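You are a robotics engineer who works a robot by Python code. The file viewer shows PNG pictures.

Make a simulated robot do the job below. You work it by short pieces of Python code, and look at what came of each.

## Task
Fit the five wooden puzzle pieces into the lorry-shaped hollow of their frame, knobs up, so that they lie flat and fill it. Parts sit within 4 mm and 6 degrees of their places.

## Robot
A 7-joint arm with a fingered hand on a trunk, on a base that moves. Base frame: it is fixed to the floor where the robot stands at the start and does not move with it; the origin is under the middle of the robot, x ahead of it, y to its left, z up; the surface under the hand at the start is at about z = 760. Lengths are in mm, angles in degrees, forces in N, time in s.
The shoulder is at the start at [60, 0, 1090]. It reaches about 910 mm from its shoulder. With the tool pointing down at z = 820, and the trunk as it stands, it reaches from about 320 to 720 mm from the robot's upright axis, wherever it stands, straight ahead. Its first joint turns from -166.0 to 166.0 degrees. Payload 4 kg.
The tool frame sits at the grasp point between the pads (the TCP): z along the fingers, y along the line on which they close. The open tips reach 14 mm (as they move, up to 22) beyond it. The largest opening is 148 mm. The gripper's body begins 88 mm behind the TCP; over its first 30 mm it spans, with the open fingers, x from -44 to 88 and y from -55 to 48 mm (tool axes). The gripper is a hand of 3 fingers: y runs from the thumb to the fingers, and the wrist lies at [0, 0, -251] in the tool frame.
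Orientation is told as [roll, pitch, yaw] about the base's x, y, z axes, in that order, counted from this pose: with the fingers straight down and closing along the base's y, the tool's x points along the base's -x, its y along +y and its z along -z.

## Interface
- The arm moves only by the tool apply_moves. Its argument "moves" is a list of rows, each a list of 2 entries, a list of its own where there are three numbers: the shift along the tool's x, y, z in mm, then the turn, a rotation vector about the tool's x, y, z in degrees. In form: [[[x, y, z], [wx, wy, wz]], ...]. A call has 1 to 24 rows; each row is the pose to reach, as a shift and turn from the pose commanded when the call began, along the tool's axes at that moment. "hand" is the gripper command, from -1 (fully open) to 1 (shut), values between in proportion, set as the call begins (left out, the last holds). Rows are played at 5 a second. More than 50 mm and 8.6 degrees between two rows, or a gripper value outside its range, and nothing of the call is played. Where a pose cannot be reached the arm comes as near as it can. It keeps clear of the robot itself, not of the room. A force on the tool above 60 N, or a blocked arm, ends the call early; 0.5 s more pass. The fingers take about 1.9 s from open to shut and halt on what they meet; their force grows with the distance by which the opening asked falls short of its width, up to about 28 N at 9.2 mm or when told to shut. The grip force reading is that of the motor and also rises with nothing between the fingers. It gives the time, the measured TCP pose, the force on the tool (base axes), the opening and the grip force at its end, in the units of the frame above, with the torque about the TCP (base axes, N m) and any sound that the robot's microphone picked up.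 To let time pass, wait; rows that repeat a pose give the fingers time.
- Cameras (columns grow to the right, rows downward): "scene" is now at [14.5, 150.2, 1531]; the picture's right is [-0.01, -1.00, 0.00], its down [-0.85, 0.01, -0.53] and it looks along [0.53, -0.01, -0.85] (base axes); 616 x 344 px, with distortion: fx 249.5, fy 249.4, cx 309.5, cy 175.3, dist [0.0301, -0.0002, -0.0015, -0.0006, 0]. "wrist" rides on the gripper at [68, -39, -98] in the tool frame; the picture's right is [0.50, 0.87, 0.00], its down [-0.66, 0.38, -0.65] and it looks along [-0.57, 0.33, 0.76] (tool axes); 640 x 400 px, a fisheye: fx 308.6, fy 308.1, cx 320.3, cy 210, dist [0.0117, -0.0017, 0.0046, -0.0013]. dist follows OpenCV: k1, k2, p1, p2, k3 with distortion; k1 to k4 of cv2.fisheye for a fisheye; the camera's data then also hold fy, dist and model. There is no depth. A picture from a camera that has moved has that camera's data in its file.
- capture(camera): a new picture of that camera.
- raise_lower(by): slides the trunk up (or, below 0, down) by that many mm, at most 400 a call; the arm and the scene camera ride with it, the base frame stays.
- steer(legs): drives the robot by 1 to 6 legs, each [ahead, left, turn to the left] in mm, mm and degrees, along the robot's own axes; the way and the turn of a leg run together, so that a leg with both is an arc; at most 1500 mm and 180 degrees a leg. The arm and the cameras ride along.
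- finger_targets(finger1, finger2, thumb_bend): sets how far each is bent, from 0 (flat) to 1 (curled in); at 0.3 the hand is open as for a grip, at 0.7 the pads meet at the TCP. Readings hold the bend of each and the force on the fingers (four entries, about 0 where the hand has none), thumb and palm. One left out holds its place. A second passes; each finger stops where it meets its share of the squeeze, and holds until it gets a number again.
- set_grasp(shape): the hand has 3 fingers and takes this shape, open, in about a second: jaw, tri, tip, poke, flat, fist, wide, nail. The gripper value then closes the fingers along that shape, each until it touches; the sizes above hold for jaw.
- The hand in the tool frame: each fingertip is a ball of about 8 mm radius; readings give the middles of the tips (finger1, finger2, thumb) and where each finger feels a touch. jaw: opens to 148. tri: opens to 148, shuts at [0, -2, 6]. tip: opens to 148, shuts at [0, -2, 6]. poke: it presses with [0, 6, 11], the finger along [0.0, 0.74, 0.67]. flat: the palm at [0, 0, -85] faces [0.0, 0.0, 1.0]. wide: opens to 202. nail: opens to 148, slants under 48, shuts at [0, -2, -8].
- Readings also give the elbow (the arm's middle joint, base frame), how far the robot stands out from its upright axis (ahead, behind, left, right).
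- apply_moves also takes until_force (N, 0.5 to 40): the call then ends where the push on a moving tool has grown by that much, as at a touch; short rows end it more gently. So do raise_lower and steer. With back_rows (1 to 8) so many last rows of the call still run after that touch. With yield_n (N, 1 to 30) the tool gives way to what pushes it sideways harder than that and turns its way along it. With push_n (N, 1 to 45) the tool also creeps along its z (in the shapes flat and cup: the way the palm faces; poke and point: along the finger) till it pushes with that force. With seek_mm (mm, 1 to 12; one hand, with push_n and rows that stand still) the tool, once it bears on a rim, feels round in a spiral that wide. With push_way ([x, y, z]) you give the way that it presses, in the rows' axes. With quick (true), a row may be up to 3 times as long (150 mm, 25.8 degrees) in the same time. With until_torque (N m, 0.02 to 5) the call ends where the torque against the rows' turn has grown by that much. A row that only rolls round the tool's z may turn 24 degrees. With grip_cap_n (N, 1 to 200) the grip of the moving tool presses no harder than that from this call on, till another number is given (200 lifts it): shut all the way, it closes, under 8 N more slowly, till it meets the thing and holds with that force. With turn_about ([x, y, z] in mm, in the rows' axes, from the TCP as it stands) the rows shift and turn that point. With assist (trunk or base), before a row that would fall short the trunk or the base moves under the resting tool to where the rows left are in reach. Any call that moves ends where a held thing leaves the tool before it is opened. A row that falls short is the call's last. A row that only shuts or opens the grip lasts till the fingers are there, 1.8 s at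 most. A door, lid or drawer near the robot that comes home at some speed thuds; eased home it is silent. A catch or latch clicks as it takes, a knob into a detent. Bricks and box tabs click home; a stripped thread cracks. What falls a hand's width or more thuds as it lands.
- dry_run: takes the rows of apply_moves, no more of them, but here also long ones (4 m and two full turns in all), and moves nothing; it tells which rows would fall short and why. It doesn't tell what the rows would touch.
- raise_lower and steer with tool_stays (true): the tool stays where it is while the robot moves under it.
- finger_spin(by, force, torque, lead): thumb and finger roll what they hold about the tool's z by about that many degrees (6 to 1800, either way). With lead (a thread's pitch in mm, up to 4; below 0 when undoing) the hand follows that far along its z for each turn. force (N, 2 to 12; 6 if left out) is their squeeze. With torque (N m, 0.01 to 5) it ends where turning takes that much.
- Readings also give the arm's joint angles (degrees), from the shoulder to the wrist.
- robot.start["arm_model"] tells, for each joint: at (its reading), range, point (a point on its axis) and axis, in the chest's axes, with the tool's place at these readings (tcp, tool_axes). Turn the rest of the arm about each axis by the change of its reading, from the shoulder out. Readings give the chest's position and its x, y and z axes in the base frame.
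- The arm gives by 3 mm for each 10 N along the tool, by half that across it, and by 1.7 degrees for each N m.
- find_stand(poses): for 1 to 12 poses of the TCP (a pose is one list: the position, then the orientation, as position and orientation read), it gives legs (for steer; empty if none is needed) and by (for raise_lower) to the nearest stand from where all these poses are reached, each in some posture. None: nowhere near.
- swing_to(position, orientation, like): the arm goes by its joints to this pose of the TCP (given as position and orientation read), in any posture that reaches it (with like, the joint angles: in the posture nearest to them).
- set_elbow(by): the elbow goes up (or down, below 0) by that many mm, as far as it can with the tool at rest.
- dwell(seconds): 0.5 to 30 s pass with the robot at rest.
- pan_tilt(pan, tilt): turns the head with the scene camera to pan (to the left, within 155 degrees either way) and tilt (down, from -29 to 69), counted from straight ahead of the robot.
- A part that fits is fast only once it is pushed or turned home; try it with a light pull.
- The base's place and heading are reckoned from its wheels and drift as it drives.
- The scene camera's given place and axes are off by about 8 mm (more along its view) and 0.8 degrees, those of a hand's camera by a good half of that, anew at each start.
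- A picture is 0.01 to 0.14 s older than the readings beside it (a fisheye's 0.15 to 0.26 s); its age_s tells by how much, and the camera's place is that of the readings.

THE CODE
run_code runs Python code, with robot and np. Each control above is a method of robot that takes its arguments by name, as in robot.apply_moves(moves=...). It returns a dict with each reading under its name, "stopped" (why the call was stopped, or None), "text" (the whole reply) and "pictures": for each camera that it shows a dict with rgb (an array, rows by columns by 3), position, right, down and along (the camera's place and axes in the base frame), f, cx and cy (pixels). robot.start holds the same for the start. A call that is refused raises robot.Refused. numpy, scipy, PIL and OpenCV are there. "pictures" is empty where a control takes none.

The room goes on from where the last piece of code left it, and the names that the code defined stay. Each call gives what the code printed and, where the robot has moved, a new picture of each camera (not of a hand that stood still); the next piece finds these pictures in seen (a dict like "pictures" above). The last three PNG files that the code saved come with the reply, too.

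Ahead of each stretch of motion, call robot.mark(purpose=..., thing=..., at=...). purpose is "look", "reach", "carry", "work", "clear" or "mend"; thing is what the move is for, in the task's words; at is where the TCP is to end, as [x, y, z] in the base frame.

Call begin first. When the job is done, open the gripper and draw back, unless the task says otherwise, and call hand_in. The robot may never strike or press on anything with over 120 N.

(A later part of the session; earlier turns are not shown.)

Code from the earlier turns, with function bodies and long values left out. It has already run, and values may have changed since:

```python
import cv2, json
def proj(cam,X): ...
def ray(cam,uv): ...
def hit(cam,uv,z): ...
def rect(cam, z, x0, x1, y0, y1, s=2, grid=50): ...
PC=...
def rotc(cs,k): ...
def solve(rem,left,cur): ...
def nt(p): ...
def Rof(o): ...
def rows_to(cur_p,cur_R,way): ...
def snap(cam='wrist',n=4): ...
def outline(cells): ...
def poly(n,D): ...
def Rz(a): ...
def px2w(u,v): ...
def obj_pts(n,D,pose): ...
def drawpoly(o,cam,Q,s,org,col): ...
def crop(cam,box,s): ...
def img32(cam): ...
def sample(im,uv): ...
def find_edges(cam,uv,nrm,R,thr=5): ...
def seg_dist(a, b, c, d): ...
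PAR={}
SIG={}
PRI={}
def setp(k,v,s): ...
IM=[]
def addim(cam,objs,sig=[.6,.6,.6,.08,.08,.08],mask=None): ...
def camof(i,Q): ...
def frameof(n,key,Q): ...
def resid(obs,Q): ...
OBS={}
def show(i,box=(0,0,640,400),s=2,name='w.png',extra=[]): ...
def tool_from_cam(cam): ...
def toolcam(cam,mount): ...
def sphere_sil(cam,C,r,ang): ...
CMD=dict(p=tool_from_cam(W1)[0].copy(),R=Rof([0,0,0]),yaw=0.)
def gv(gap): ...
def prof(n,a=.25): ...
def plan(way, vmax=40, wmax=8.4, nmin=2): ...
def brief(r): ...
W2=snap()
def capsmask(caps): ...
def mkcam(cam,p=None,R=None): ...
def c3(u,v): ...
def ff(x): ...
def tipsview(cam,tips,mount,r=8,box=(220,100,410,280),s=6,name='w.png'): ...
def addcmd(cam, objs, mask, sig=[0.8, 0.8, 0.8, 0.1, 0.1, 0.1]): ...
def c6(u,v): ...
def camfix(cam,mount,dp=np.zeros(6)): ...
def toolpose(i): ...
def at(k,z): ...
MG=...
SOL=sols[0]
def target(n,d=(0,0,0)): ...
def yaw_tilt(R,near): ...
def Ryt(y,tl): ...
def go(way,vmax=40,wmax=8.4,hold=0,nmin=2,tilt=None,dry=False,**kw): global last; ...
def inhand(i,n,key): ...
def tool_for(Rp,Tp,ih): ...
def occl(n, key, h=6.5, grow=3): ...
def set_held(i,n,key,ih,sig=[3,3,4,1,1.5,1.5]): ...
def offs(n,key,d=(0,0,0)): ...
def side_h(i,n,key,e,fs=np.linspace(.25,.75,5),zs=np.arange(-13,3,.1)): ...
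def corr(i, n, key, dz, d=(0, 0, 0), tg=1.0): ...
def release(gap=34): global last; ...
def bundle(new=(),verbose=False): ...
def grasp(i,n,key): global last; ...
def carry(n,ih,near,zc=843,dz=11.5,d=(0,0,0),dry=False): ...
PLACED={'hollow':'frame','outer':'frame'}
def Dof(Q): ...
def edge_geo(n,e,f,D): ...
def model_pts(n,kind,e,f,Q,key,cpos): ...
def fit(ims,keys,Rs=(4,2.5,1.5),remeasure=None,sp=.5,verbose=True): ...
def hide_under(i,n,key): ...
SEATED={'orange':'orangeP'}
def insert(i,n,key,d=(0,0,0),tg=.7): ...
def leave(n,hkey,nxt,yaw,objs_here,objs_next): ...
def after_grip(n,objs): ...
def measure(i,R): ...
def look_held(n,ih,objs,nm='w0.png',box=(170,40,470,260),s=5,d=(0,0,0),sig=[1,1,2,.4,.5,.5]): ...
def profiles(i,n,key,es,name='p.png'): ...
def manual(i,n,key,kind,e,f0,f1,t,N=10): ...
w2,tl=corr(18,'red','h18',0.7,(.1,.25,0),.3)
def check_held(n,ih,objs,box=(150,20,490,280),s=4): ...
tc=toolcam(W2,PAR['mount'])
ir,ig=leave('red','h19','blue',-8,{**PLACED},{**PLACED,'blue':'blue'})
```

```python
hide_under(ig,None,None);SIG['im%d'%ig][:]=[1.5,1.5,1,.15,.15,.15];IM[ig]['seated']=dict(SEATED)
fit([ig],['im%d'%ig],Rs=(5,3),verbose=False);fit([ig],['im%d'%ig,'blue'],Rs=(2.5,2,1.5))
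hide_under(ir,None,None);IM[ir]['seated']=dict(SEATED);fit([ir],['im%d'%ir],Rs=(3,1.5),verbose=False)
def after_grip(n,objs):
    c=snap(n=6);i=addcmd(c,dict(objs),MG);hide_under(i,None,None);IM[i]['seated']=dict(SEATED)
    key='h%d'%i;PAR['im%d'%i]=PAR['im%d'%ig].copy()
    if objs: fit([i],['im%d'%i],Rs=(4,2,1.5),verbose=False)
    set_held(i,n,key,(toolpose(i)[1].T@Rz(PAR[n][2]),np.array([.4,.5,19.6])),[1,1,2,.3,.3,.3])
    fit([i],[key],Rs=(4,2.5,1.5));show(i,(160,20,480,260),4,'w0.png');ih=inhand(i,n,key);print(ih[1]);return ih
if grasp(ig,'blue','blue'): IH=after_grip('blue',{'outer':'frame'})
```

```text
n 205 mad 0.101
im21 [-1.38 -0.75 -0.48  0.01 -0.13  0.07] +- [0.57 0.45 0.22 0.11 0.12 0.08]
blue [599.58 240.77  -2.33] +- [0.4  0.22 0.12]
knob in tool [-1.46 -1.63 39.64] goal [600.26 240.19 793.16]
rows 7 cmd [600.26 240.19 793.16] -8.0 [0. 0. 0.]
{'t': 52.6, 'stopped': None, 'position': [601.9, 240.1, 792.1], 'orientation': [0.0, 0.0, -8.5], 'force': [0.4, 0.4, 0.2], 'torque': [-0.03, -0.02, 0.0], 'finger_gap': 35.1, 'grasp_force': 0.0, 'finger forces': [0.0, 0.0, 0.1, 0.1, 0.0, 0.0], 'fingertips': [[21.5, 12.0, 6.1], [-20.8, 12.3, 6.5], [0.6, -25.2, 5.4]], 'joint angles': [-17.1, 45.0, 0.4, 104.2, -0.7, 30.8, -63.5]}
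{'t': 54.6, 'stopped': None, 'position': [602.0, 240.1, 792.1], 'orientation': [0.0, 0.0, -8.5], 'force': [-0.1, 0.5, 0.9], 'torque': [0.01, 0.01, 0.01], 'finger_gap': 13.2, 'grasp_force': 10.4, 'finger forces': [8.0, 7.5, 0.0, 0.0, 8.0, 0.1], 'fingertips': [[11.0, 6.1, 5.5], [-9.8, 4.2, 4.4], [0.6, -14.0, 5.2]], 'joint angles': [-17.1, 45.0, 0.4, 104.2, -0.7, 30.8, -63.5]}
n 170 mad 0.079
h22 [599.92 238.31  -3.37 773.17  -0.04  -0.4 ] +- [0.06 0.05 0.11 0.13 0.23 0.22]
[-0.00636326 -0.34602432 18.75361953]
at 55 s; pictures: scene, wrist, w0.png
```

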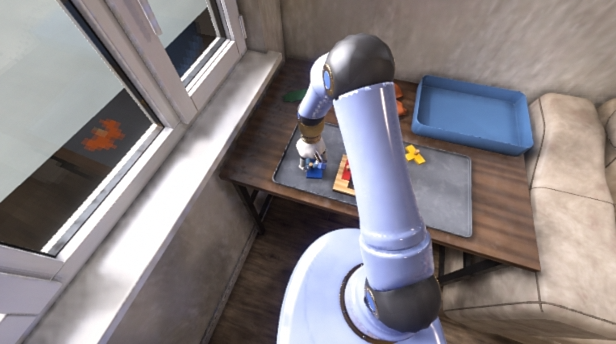

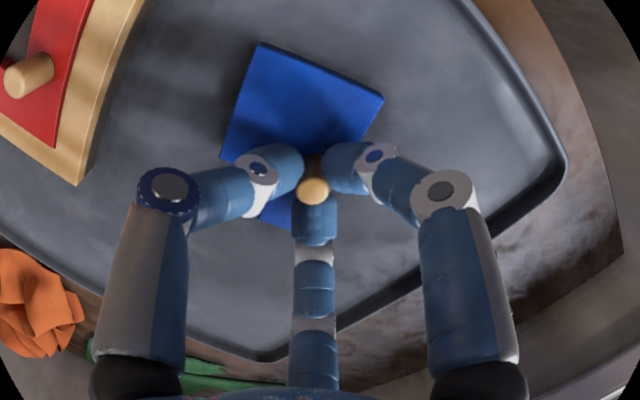

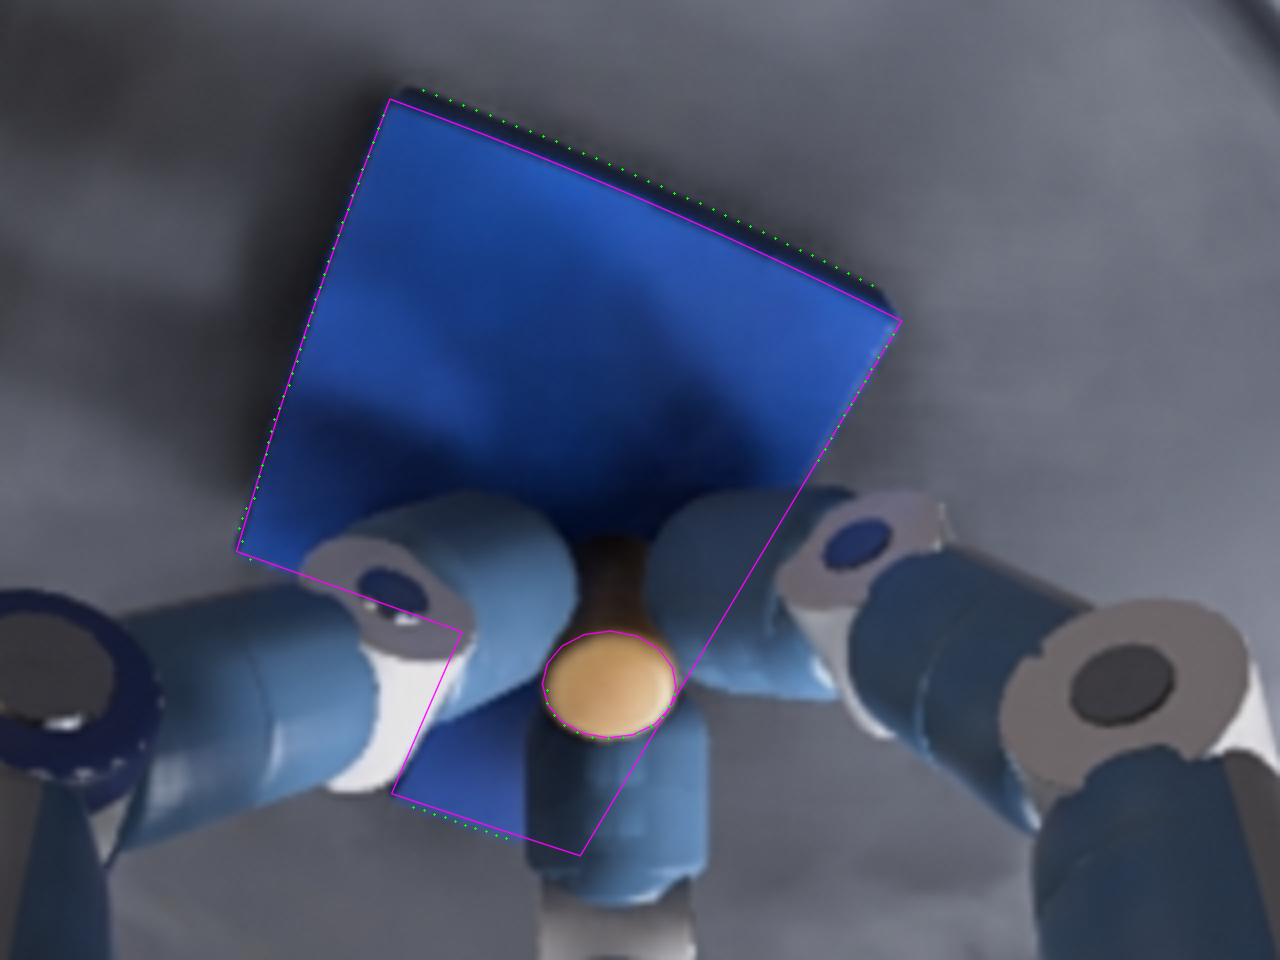

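```python
carry('blue',IH,-114,zc=845,dz=13)
i,key=look_held('blue',IH,{**PLACED},box=(160,20,480,260),s=4,sig=[1.5,1.5,2,.6,1,1])
```

```text
[538.21265844  64.94055684 802.57189182] -113.40615166625611 [ 0.44757077 -0.08116835  0.        ]
rows 20 cmd [538.21  64.94 815.57] -113.41 [0. 0. 0.]
{'t': 58.7, 'stopped': None, 'position': [538.5, 63.7, 815.3], 'orientation': [0.2, -0.2, -113.3], 'force': [-0.2, 0.4, 0.8], 'torque': [0.01, -0.02, 0.04], 'finger_gap': 12.4, 'grasp_force': 10.0, 'finger forces': [8.3, 7.5, 0.0, 0.0, 9.4, 0.0], 'fingertips': [[11.0, 6.1, 5.5], [-9.8, 4.2, 4.4], [0.6, -14.0, 5.2]], 'joint angles': [-14.1, 36.1, -22.7, 123.2, 30.3, 26.0, -8.8]}
with the earlier in-hand pose [ 0.27  1.16 12.45] [-0.75 -0.32  0.01]
im 23 offset [-0.05  1.42 12.67] [-1.85 -1.04  1.05] inhand [ 0.23 -0.71 18.55] tool-cmd [ 0.59  1.12 -0.53]
at 59 s; pictures: scene, wrist, w0.png
```

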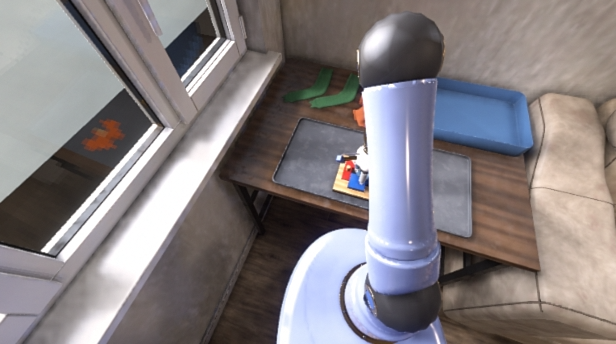

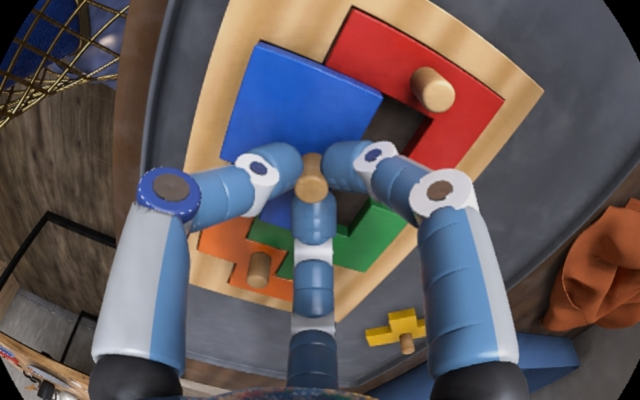

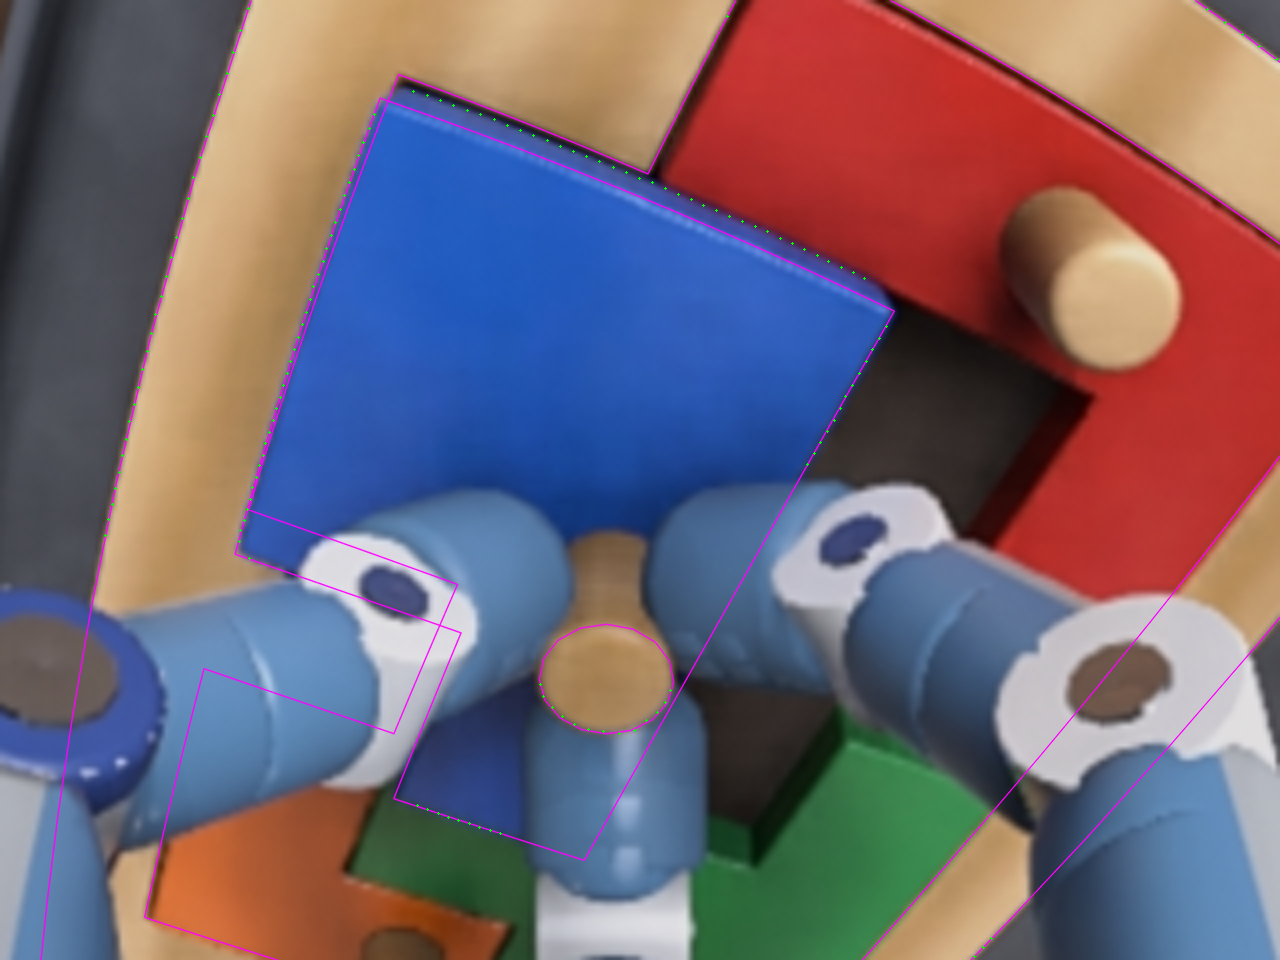

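```python
def fit_seated(n,ims):
    key=n+'P';SIG[key][:]=[1,1,1,.2,.1,.1];PRI[key][3]=PAR['zf'][0]+1.85;PRI[key][4:]=0
    for j in ims:
        hk=[(m,k) for m,k in IM[j]['objs'].items() if k[0]=='h' and m in PC]
        IM[j]['objs'][n]=key;IM[j]['seated']=dict(SEATED)
        base=IM[j].get('filt0',IM[j].get('filt'));IM[j]['filt0']=base
    for R in(2,1.5):
        for j in ims:
            old=[o for o in OBS[j] if o[1]!=n];sv=IM[j]['objs'];sf=IM[j].get('filt');IM[j]['objs']={n:key};IM[j]['seated']={**SEATED,**{m:k for m,k in sv.items() if m in PC}}
            hk=[(m,k) for m,k in sv.items() if k[0]=='h' and m in PC]
            hide_under(j,*(hk[0] if hk else (None,None)));OBS[j]=old+measure(j,R);IM[j]['objs']=sv;IM[j]['filt']=sf
        fit(ims,[key],Rs=(R,),remeasure=[],verbose=False)
    print(n,*offs(n,key),[sum(len(o[4]) for o in OBS[j] if o[1]==n) for j in ims])
print(len(IM))
fit_seated('red',[20,23]);fit_seated('green',[15,18,20,23])
show(23,(230,0,560,290),4,'w0.png');show(20,(0,0,420,260),3,'w1.png')
```

```text
24
red [0.13 0.28 1.79] [-0.03 -0.05  0.37] [58, 127]
green [ 0.2  -0.53  1.75] [-0.13 -0.01  0.37] [74, 120, 88, 63]
at 59 s; pictures: w0.png, w1.png
```

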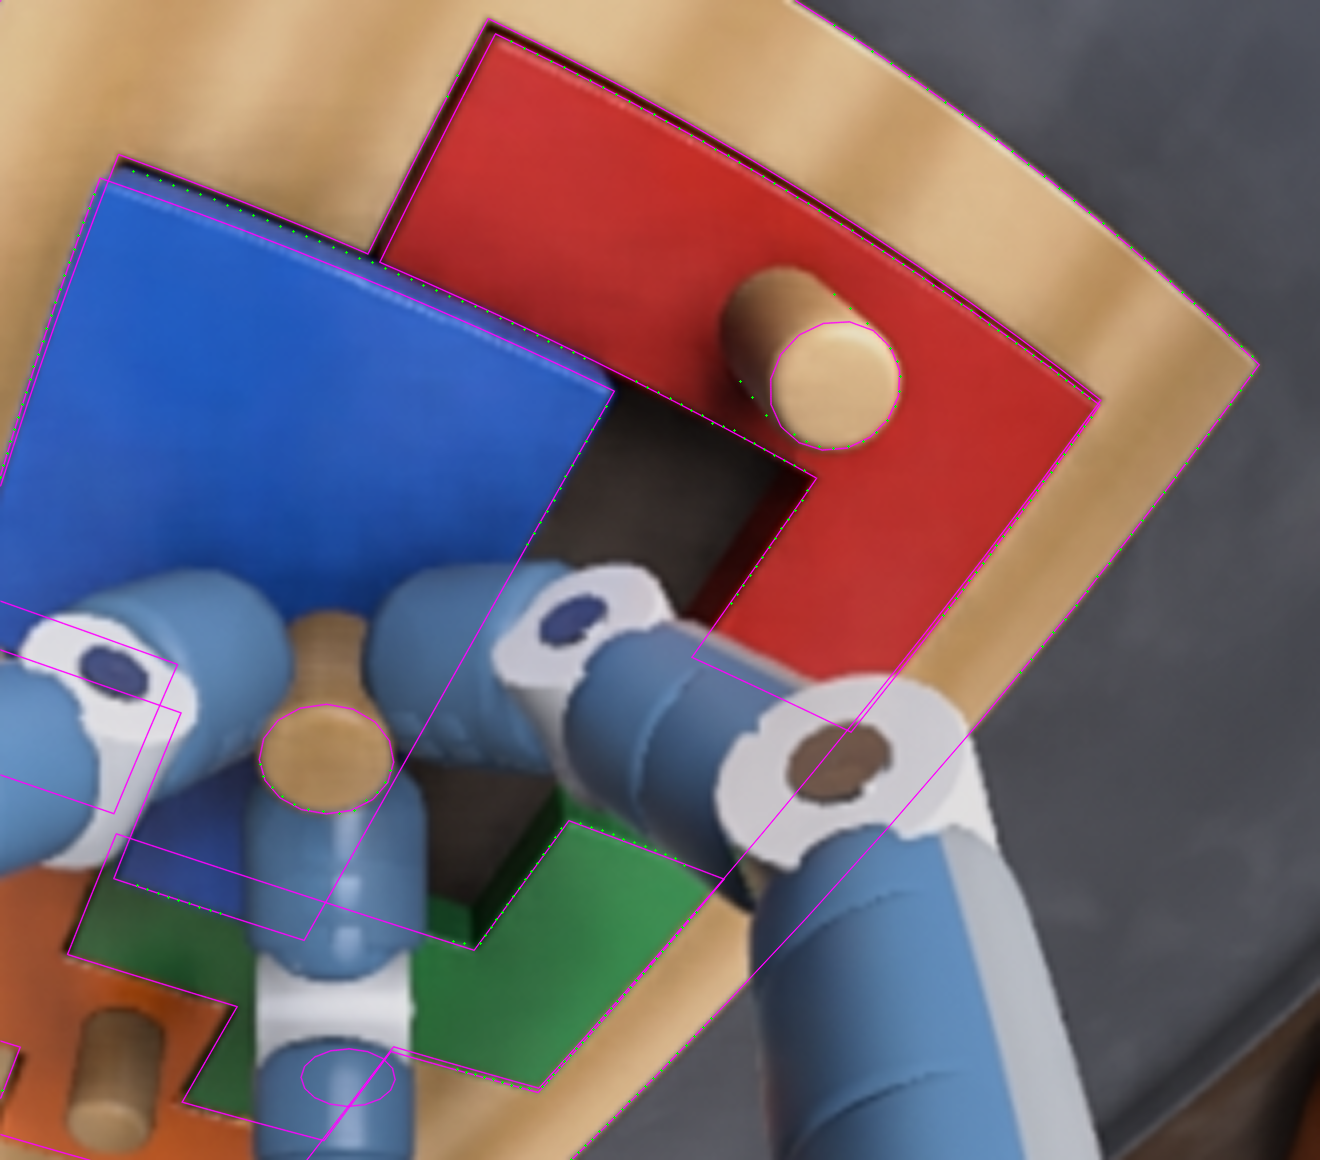

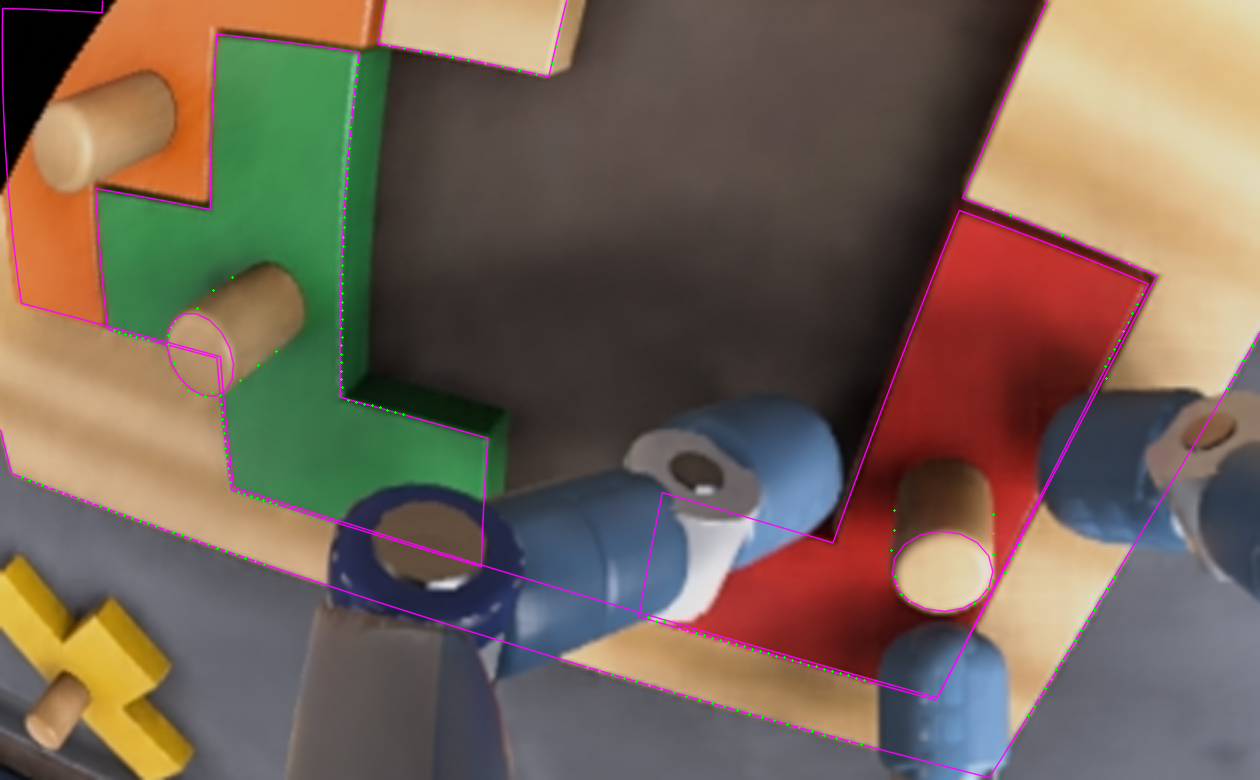

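```python
d=(-.2,0,0)
w,tl=corr(23,'blue','h23',12.2,d,.85);print(np.round(w,2),tl)
go([w],tilt=tl,hold=3)
i,key=look_held('blue',inhand(23,'blue','h23'),{**PLACED},box=(160,20,480,260),s=4,d=d,nm='w1.png')
o,r_=offs('blue',key,d)
if np.hypot(*o[:2])<.55 and abs(r_[2])<.45:
    w2,tl=corr(i,'blue',key,0.7,d,.3);go([w2],tilt=tl,vmax=2.8,hold=2,until_force=5)
    ih=inhand(i,'blue',key);i,key=check_held('blue',ih,{**PLACED},box=(160,20,480,260))
```

```text
[ 537.73   63.06  815.08 -114.46] [ 1.77148506  0.33095848 -0.        ]
rows 5 cmd [537.73  63.06 815.08] -114.46 [ 1.77  0.33 -0.  ]
{'t': 59.8, 'stopped': None, 'position': [539.5, 63.1, 815.1], 'orientation': [-0.9, 1.0, -114.6], 'force': [-0.5, -0.2, -0.3], 'torque': [0.01, 0.02, -0.02], 'finger_gap': 12.4, 'grasp_force': 10.1, 'finger forces': [8.4, 7.4, 0.0, 0.0, 9.3, 0.0], 'fingertips': [[11.0, 6.1, 5.5], [-9.8, 4.2, 4.4], [0.6, -14.0, 5.2]], 'joint angles': [-11.7, 36.2, -21.5, 122.5, 31.5, 27.3, -10.0]}
with the earlier in-hand pose [ 0.41  0.27 11.85] [-0.3   0.04 -0.16]
im 24 offset [ 0.43  0.36 11.86] [-0.29 -0.01 -0.25] inhand [ 0.32 -0.7  18.54] tool-cmd [ 1.12  1.23 -0.88]
at 60 s; pictures: scene, wrist, w1.png
```

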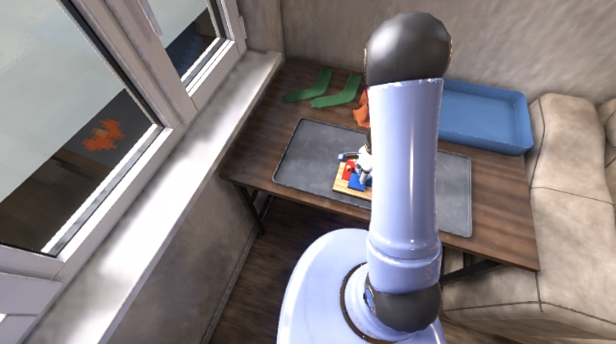

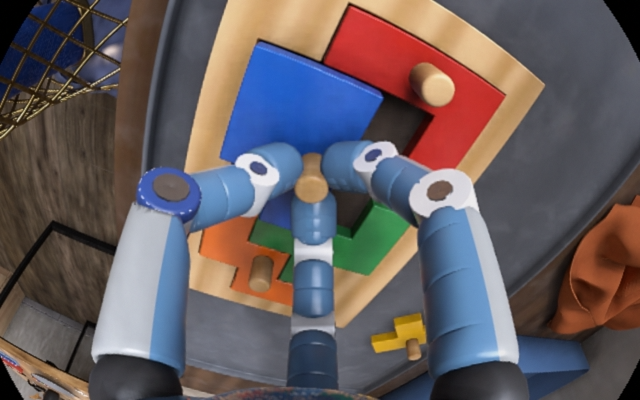

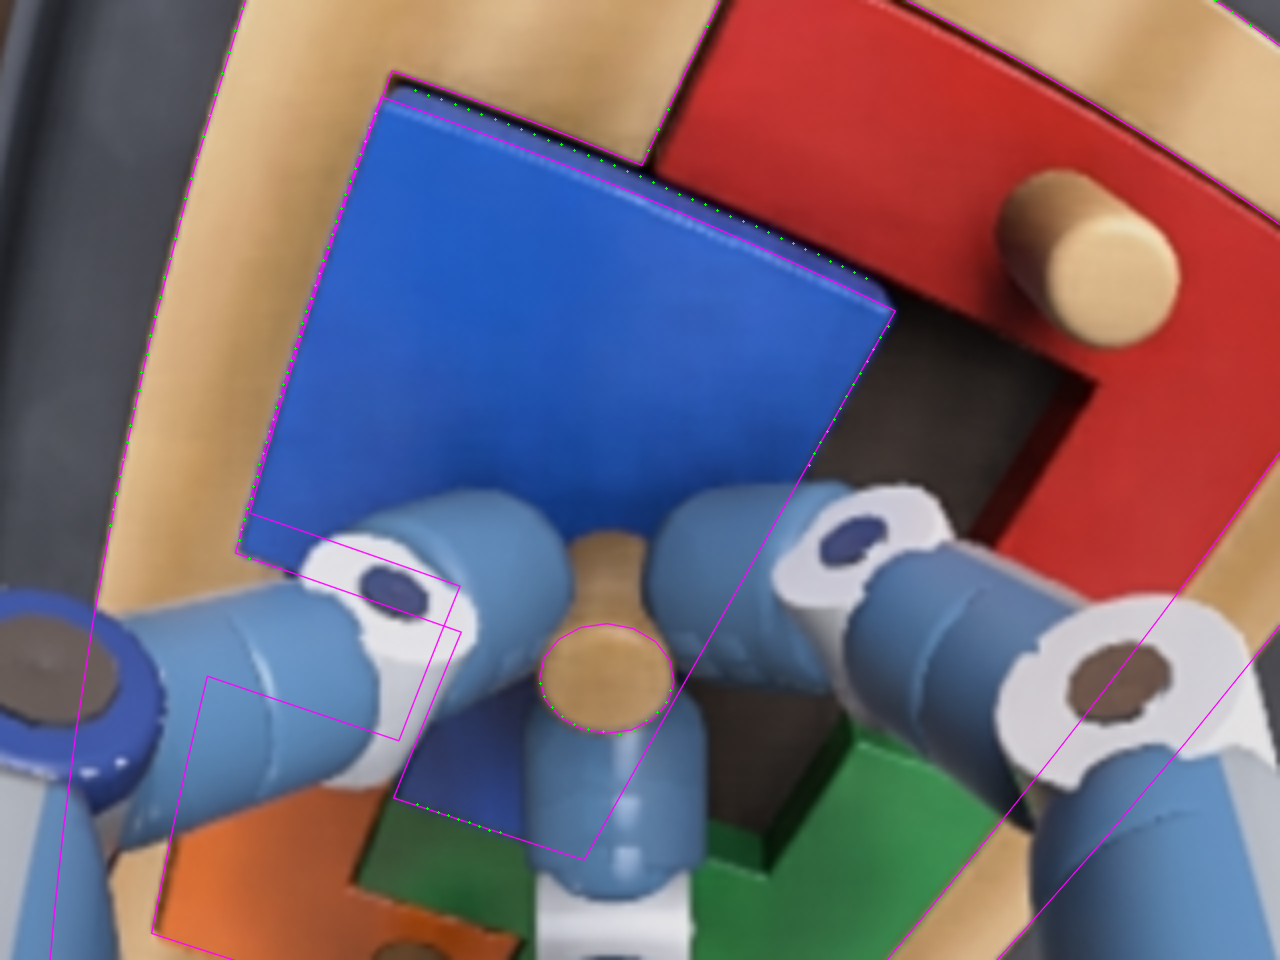

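```python
w1,tl=corr(i,'blue',key,10.3,d,0);w2,_=corr(i,'blue',key,0.7,d,0)
go([w1,w2],tilt=tl,vmax=2.6,hold=2,until_force=5)
ih=inhand(i,'blue',key);i,key=check_held('blue',ih,{**PLACED},box=(160,20,480,260))
```

```text
rows 8 cmd [537.21  62.85 803.92] -114.21 [ 1.77  0.34 -0.  ]
{'t': 61.9, 'stopped': None, 'position': [538.7, 61.8, 805.0], 'orientation': [-0.9, 1.0, -114.6], 'force': [0.4, 0.1, 3.7], 'torque': [0.01, -0.01, -0.03], 'finger_gap': 12.3, 'grasp_force': 14.2, 'finger forces': [10.9, 9.5, 0.0, 0.1, 12.4, 0.1], 'fingertips': [[11.0, 6.1, 5.5], [-9.8, 4.2, 4.4], [-0.3, -13.1, 5.3]], 'joint angles': [-10.5, 37.6, -20.1, 122.5, 32.4, 25.8, -11.0]}
im 25 [-0.86 -0.14  1.41] [-0.31 -0.01 -0.21]
at 62 s; pictures: scene, wrist, w0.png
```

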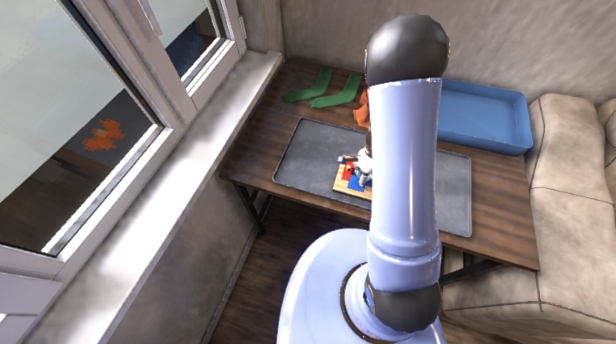

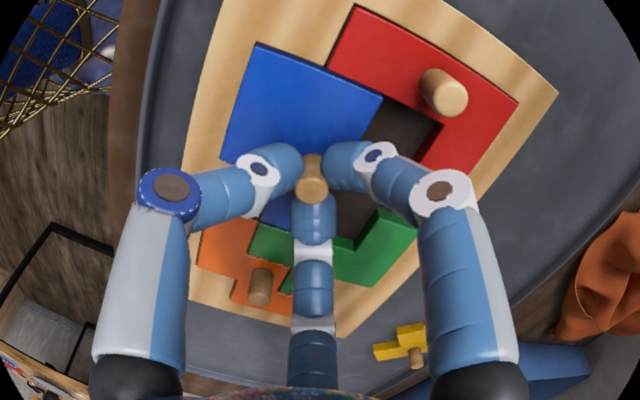

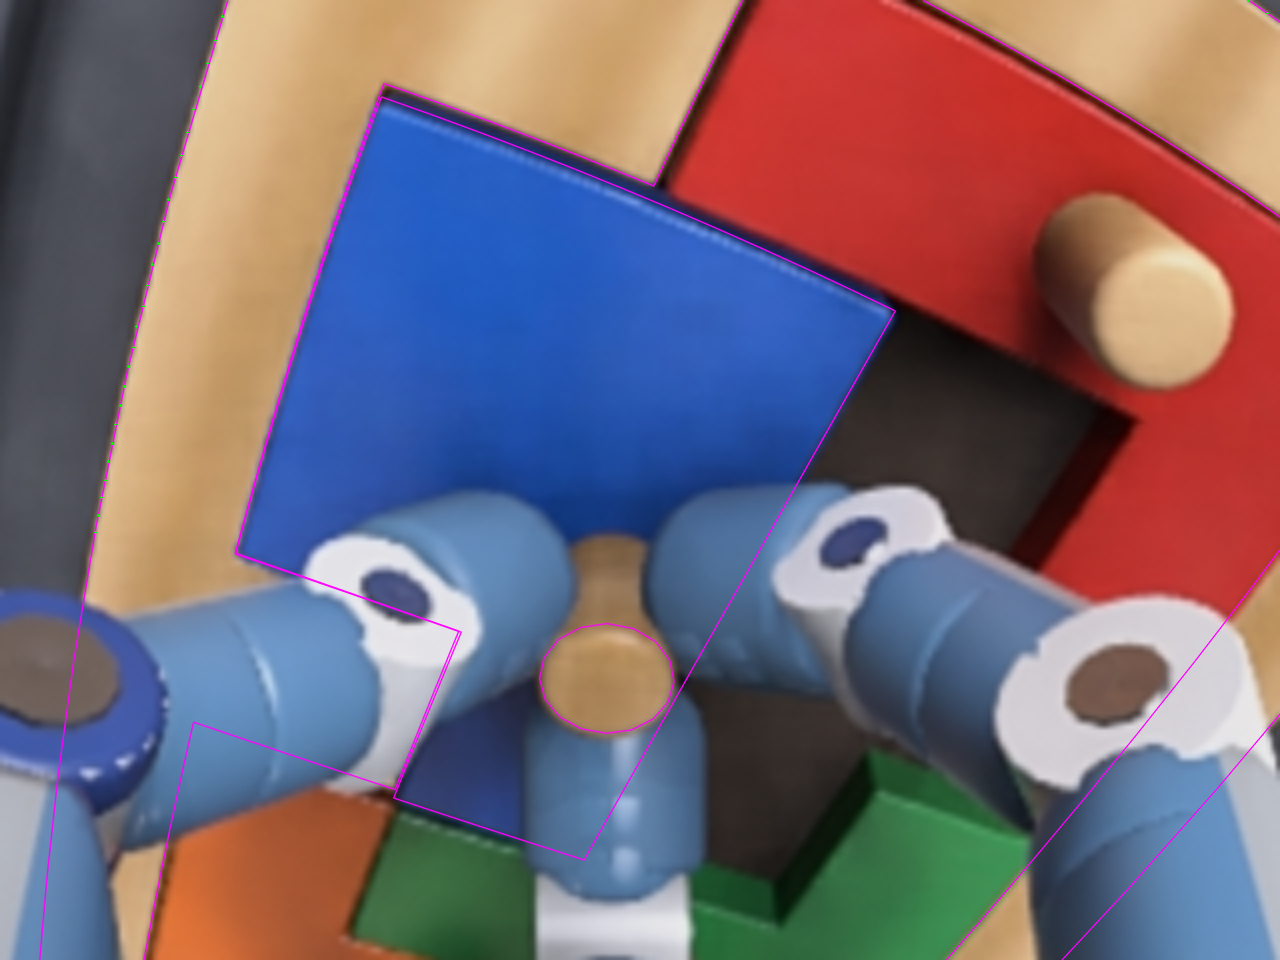

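```python
ir,ig=leave('blue',key,'yellow',-36,{**PLACED},{**PLACED,'yellow':'yellow'})
```

```text
{'t': 63.3, 'stopped': None, 'position': [537.3, 62.3, 805.2], 'orientation': [-0.9, 1.0, -114.6], 'force': [0.4, 0.4, 0.5], 'torque': [-0.01, -0.03, 0.0], 'finger_gap': 35.7, 'grasp_force': 0.1, 'finger forces': [0.1, 0.0, 0.0, 0.0, 0.1, 0.0], 'fingertips': [[21.6, 12.0, 6.0], [-20.9, 12.2, 5.8], [0.9, -24.8, 5.0]], 'joint angles': [-10.5, 37.7, -20.1, 122.5, 32.5, 25.7, -11.0]}
rows 15 cmd [ 658.83 -149.36  813.  ] -36.0 [0. 0. 0.]
{'t': 66.4, 'stopped': None, 'position': [658.5, -150.2, 813.7], 'orientation': [-0.3, 0.0, -36.3], 'force': [0.3, -0.1, -0.4], 'torque': [0.0, -0.03, -0.02], 'finger_gap': 35.8, 'grasp_force': 0.0, 'finger forces': [0.0, 0.0, 0.0, 0.0, 0.1, 0.1], 'fingertips': [[21.6, 12.0, 6.0], [-20.9, 12.2, 5.8], [0.9, -24.8, 5.0]], 'joint angles': [22.2, 54.4, -7.3, 78.5, 7.6, 47.6, -85.3]}
at 66 s; pictures: scene, wrist, w0.png
```

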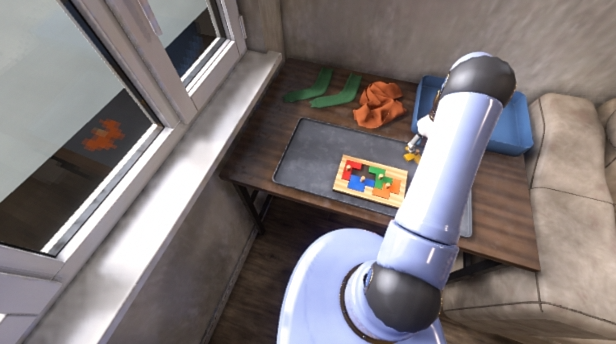

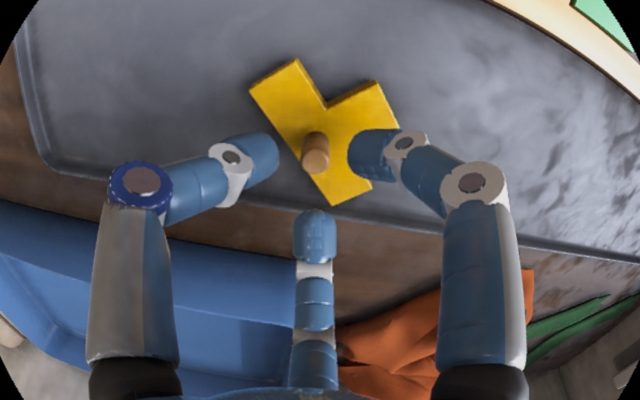

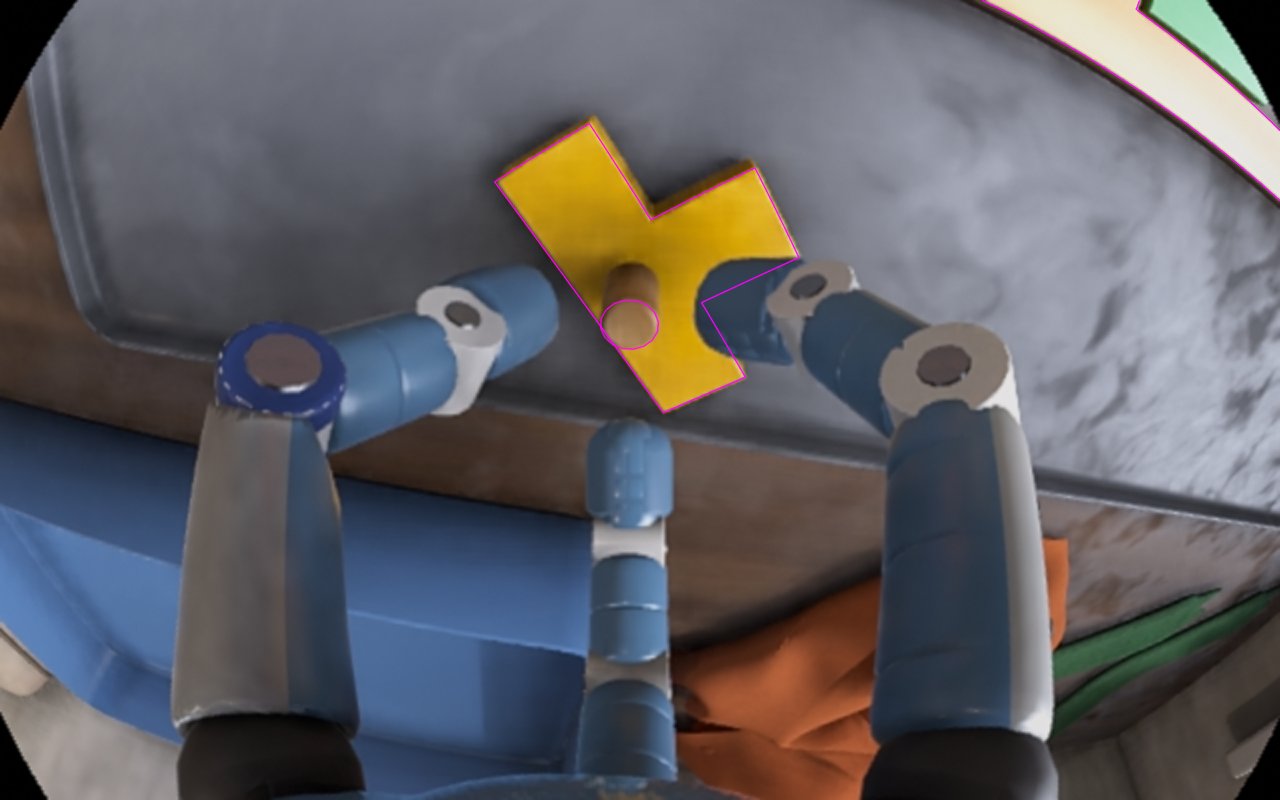

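```python
hide_under(ig,None,None);SIG['im%d'%ig][:]=[1.5,1.5,1,.15,.15,.15];IM[ig]['seated']=dict(SEATED)
fit([ig],['im%d'%ig],Rs=(4,2.5),verbose=False);fit([ig],['im%d'%ig,'yellow'],Rs=(2.5,1.5))
hide_under(ir,None,None);IM[ir]['seated']=dict(SEATED);fit([ir],['im%d'%ir],Rs=(3,1.5),verbose=False)
fit_seated('blue',[ir]);fit_seated('red',[20,23,24,25,ir]);fit_seated('green',[15,18,20,23,24,25,ir]);show(ir,(180,0,570,350),3,'w1.png')
if grasp(ig,'yellow','yellow'):
    IH=after_grip('yellow',{'outer':'frame'})
    print(carry('yellow',IH,-168,zc=846,dz=13,dry=True).round(1))
```

```text
n 152 mad 0.076
im27 [-0.   -0.   -0.36 -0.06  0.1  -0.  ] +- [1.5  1.5  0.24 0.13 0.11 0.15]
yellow [ 658.17 -149.18   23.48] +- [1.53 1.55 0.17]
blue [-0.78 -0.03  2.01] [0.01 0.02 0.14] [56]
red [0.29 0.25 1.62] [-0.09 -0.07  0.38] [58, 127, 130, 139, 129]
green [ 0.27 -0.54  1.66] [-0.14  0.02  0.36] [77, 121, 88, 64, 64, 64, 77]
knob in tool [ 0.54  0.45 41.1 ] goal [ 658.02 -149.87  791.71]
rows 7 cmd [ 658.02 -149.87  791.71] -36.0 [0. 0. 0.]
{'t': 68.2, 'stopped': None, 'position': [658.4, -150.8, 793.2], 'orientation': [-0.2, 0.0, -36.4], 'force': [0.1, 0.3, -0.5], 'torque': [0.0, 0.0, -0.01], 'finger_gap': 35.8, 'grasp_force': 0.2, 'finger forces': [0.0, 0.1, 0.1, 0.1, 0.1, 0.0], 'fingertips': [[21.6, 12.0, 6.0], [-20.9, 12.2, 5.8], [0.9, -24.8, 5.0]], 'joint angles': [22.5, 56.6, -7.0, 78.3, 7.7, 45.6, -85.4]}
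{'t': 70.2, 'stopped': None, 'position': [658.5, -150.8, 792.9], 'orientation': [-0.2, 0.0, -36.4], 'force': [-0.5, 0.0, -0.4], 'torque': [0.0, -0.02, -0.01], 'finger_gap': 10.5, 'grasp_force': 13.7, 'finger forces': [12.8, 13.0, 0.1, 0.1, 12.3, 0.0], 'fingertips': [[9.8, 4.6, 5.5], [-10.5, 5.8, 4.8], [-0.6, -11.2, 4.7]], 'joint angles': [22.5, 56.7, -7.0, 78.3, 7.7, 45.6, -85.4]}
Traceback (most recent call last):
  File "code52", line 6, in <module>
    IH=after_grip('yellow',{'outer':'frame'})
  File "code46", line 7, in after_grip
    if objs: fit([i],['im%d'%i],Rs=(4,2,1.5),verbose=False)
             ~~~^^^^^^^^^^^^^^^^^^^^^^^^^^^^^^^^^^^^^^^^^^^
  File "code34", line 63, in fit
    r=np.concatenate(resid(obs,unp(x)))
ValueError: need at least one array to concatenate
at 70 s; pictures: scene, wrist, w1.png
```

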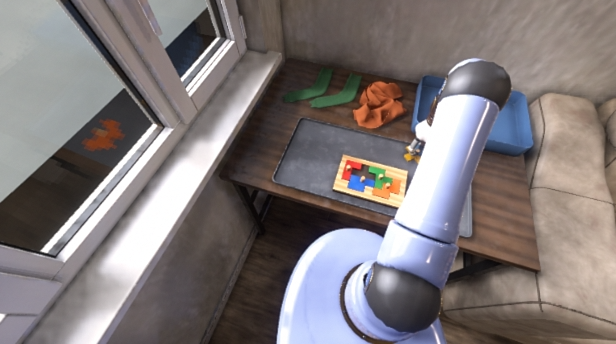

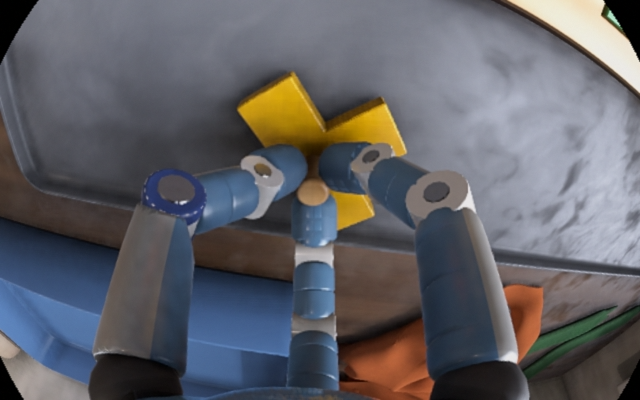

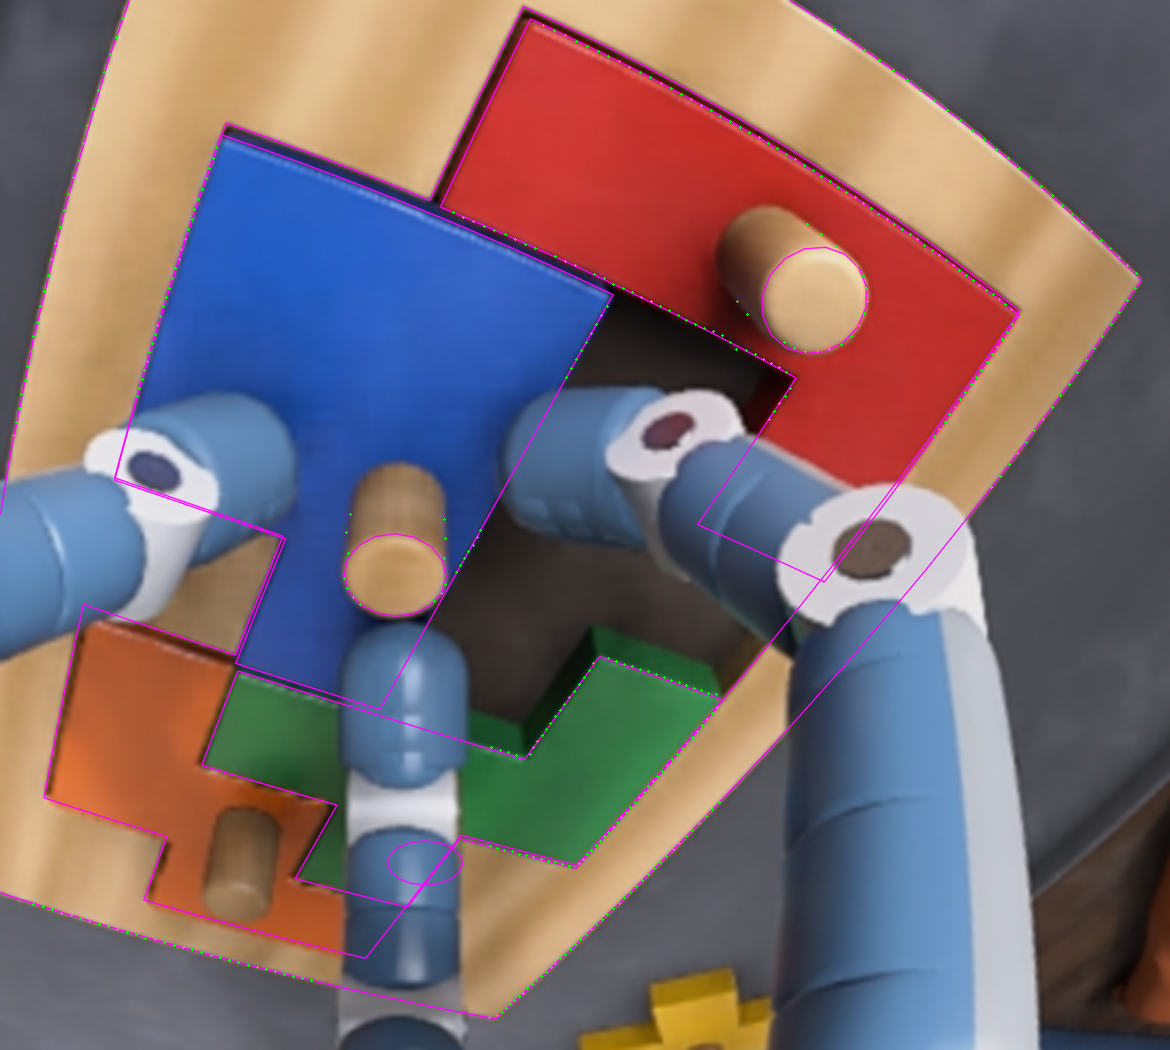

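```python
IM[-1]['objs']={};OBS[len(IM)-1]=[]
IH=after_grip('yellow',{})
from scipy.optimize import minimize
def wpoly(n,key):
    R,T=frameof(n,key,PAR);q=poly(n,Dof(PAR));return (np.c_[q,0*q[:,0]]@R.T+T)[:,:2]
def dense(q): return np.concatenate([np.linspace(q[j],q[(j+1)%len(q)],15) for j in range(len(q))])
def clear(d):
    R,T=target('yellow',d);q=poly('yellow',Dof(PAR));Y=(np.c_[q,0*q[:,0]]@R.T+T)[:,:2];P_=dense(Y)-PAR['frame'][:2];out={}
    for n,key in list(SEATED.items())+[('hollow','frame')]:
        c=(wpoly(n,key)-PAR['frame'][:2]).astype(np.float32);v=np.array([cv2.pointPolygonTest(c,tuple(map(float,p)),True) for p in P_]);out[n]=(v if n=='hollow' else -v).min()
    return out
r=minimize(lambda d:np.log(np.sum(np.exp(-6*np.array(list(clear(d).values()))))),[-.2,-.1,.2],method='Nelder-Mead',options=dict(initial_simplex=np.array([[-.2,-.1,.2],[.2,-.1,.2],[-.2,.3,.2],[-.2,-.1,.7]])));dY=tuple(r.x);print(np.round(dY,2),clear(dY))
print(carry('yellow',IH,-168,zc=846,dz=13,d=dY,dry=True).round(1))
```

```text
n 131 mad 0.111
h29 [ 658.55 -151.12   22.36  772.44   -0.38    0.37] +- [0.06 0.04 0.09 0.11 0.2  0.14]
[-0.95989022  0.20760856 19.35941374]
[-0.42 -0.11  0.2 ] {'orange': np.float64(28.782430611809616), 'green': np.float64(1.4809115047319794), 'red': np.float64(1.4806822829066792), 'blue': np.float64(1.481597009501244), 'hollow': np.float64(1.4805285437317963)}
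[565.07102578  56.74744762 803.17947344] -166.8216676796893 [ 0.00448243 -0.02921379  0.        ]
23 every row is in reach
fingertips at the last pose, as now bent (base frame): [[576.0, 54.0, 812.0], [556.0, 48.0, 812.0], [563.0, 68.0, 812.0]]
[[ 658.  -149.8  799.8  -36.1]
 [ 657.5 -148.7  817.1  -36.8]
 [ 652.2 -137.   831.9  -44.2]
 [ 646.5 -124.2  838.9  -52.3]
 [ 640.7 -111.4  842.7  -60.4]
 [ 634.9  -98.5  845.2  -68.5]
 [ 629.2  -85.7  847.2  -76.6]
 [ 623.4  -72.9  848.7  -84.7]
 [ 617.6  -60.1  849.7  -92.8]
 [ 611.9  -47.3  850.  -100.9]
 [ 606.2  -34.7  849.9 -109. ]
 [ 600.6  -22.3  849.8 -117.1]
 [ 595.    -9.9  849.5 -125.2]
 [ 589.5    2.5  849.  -133.4]
 [ 583.9   14.9  848.3 -141.5]
 [ 578.3   27.4  847.3 -149.6]
 [ 572.6   40.1  845.8 -157.7]
 [ 566.3   54.   841.4 -165.7]
 [ 565.3   56.2  824.3 -166.7]
 [ 565.1   56.7  816.2 -166.8]]
at 70 s; pictures: scene, wrist, w0.png
```

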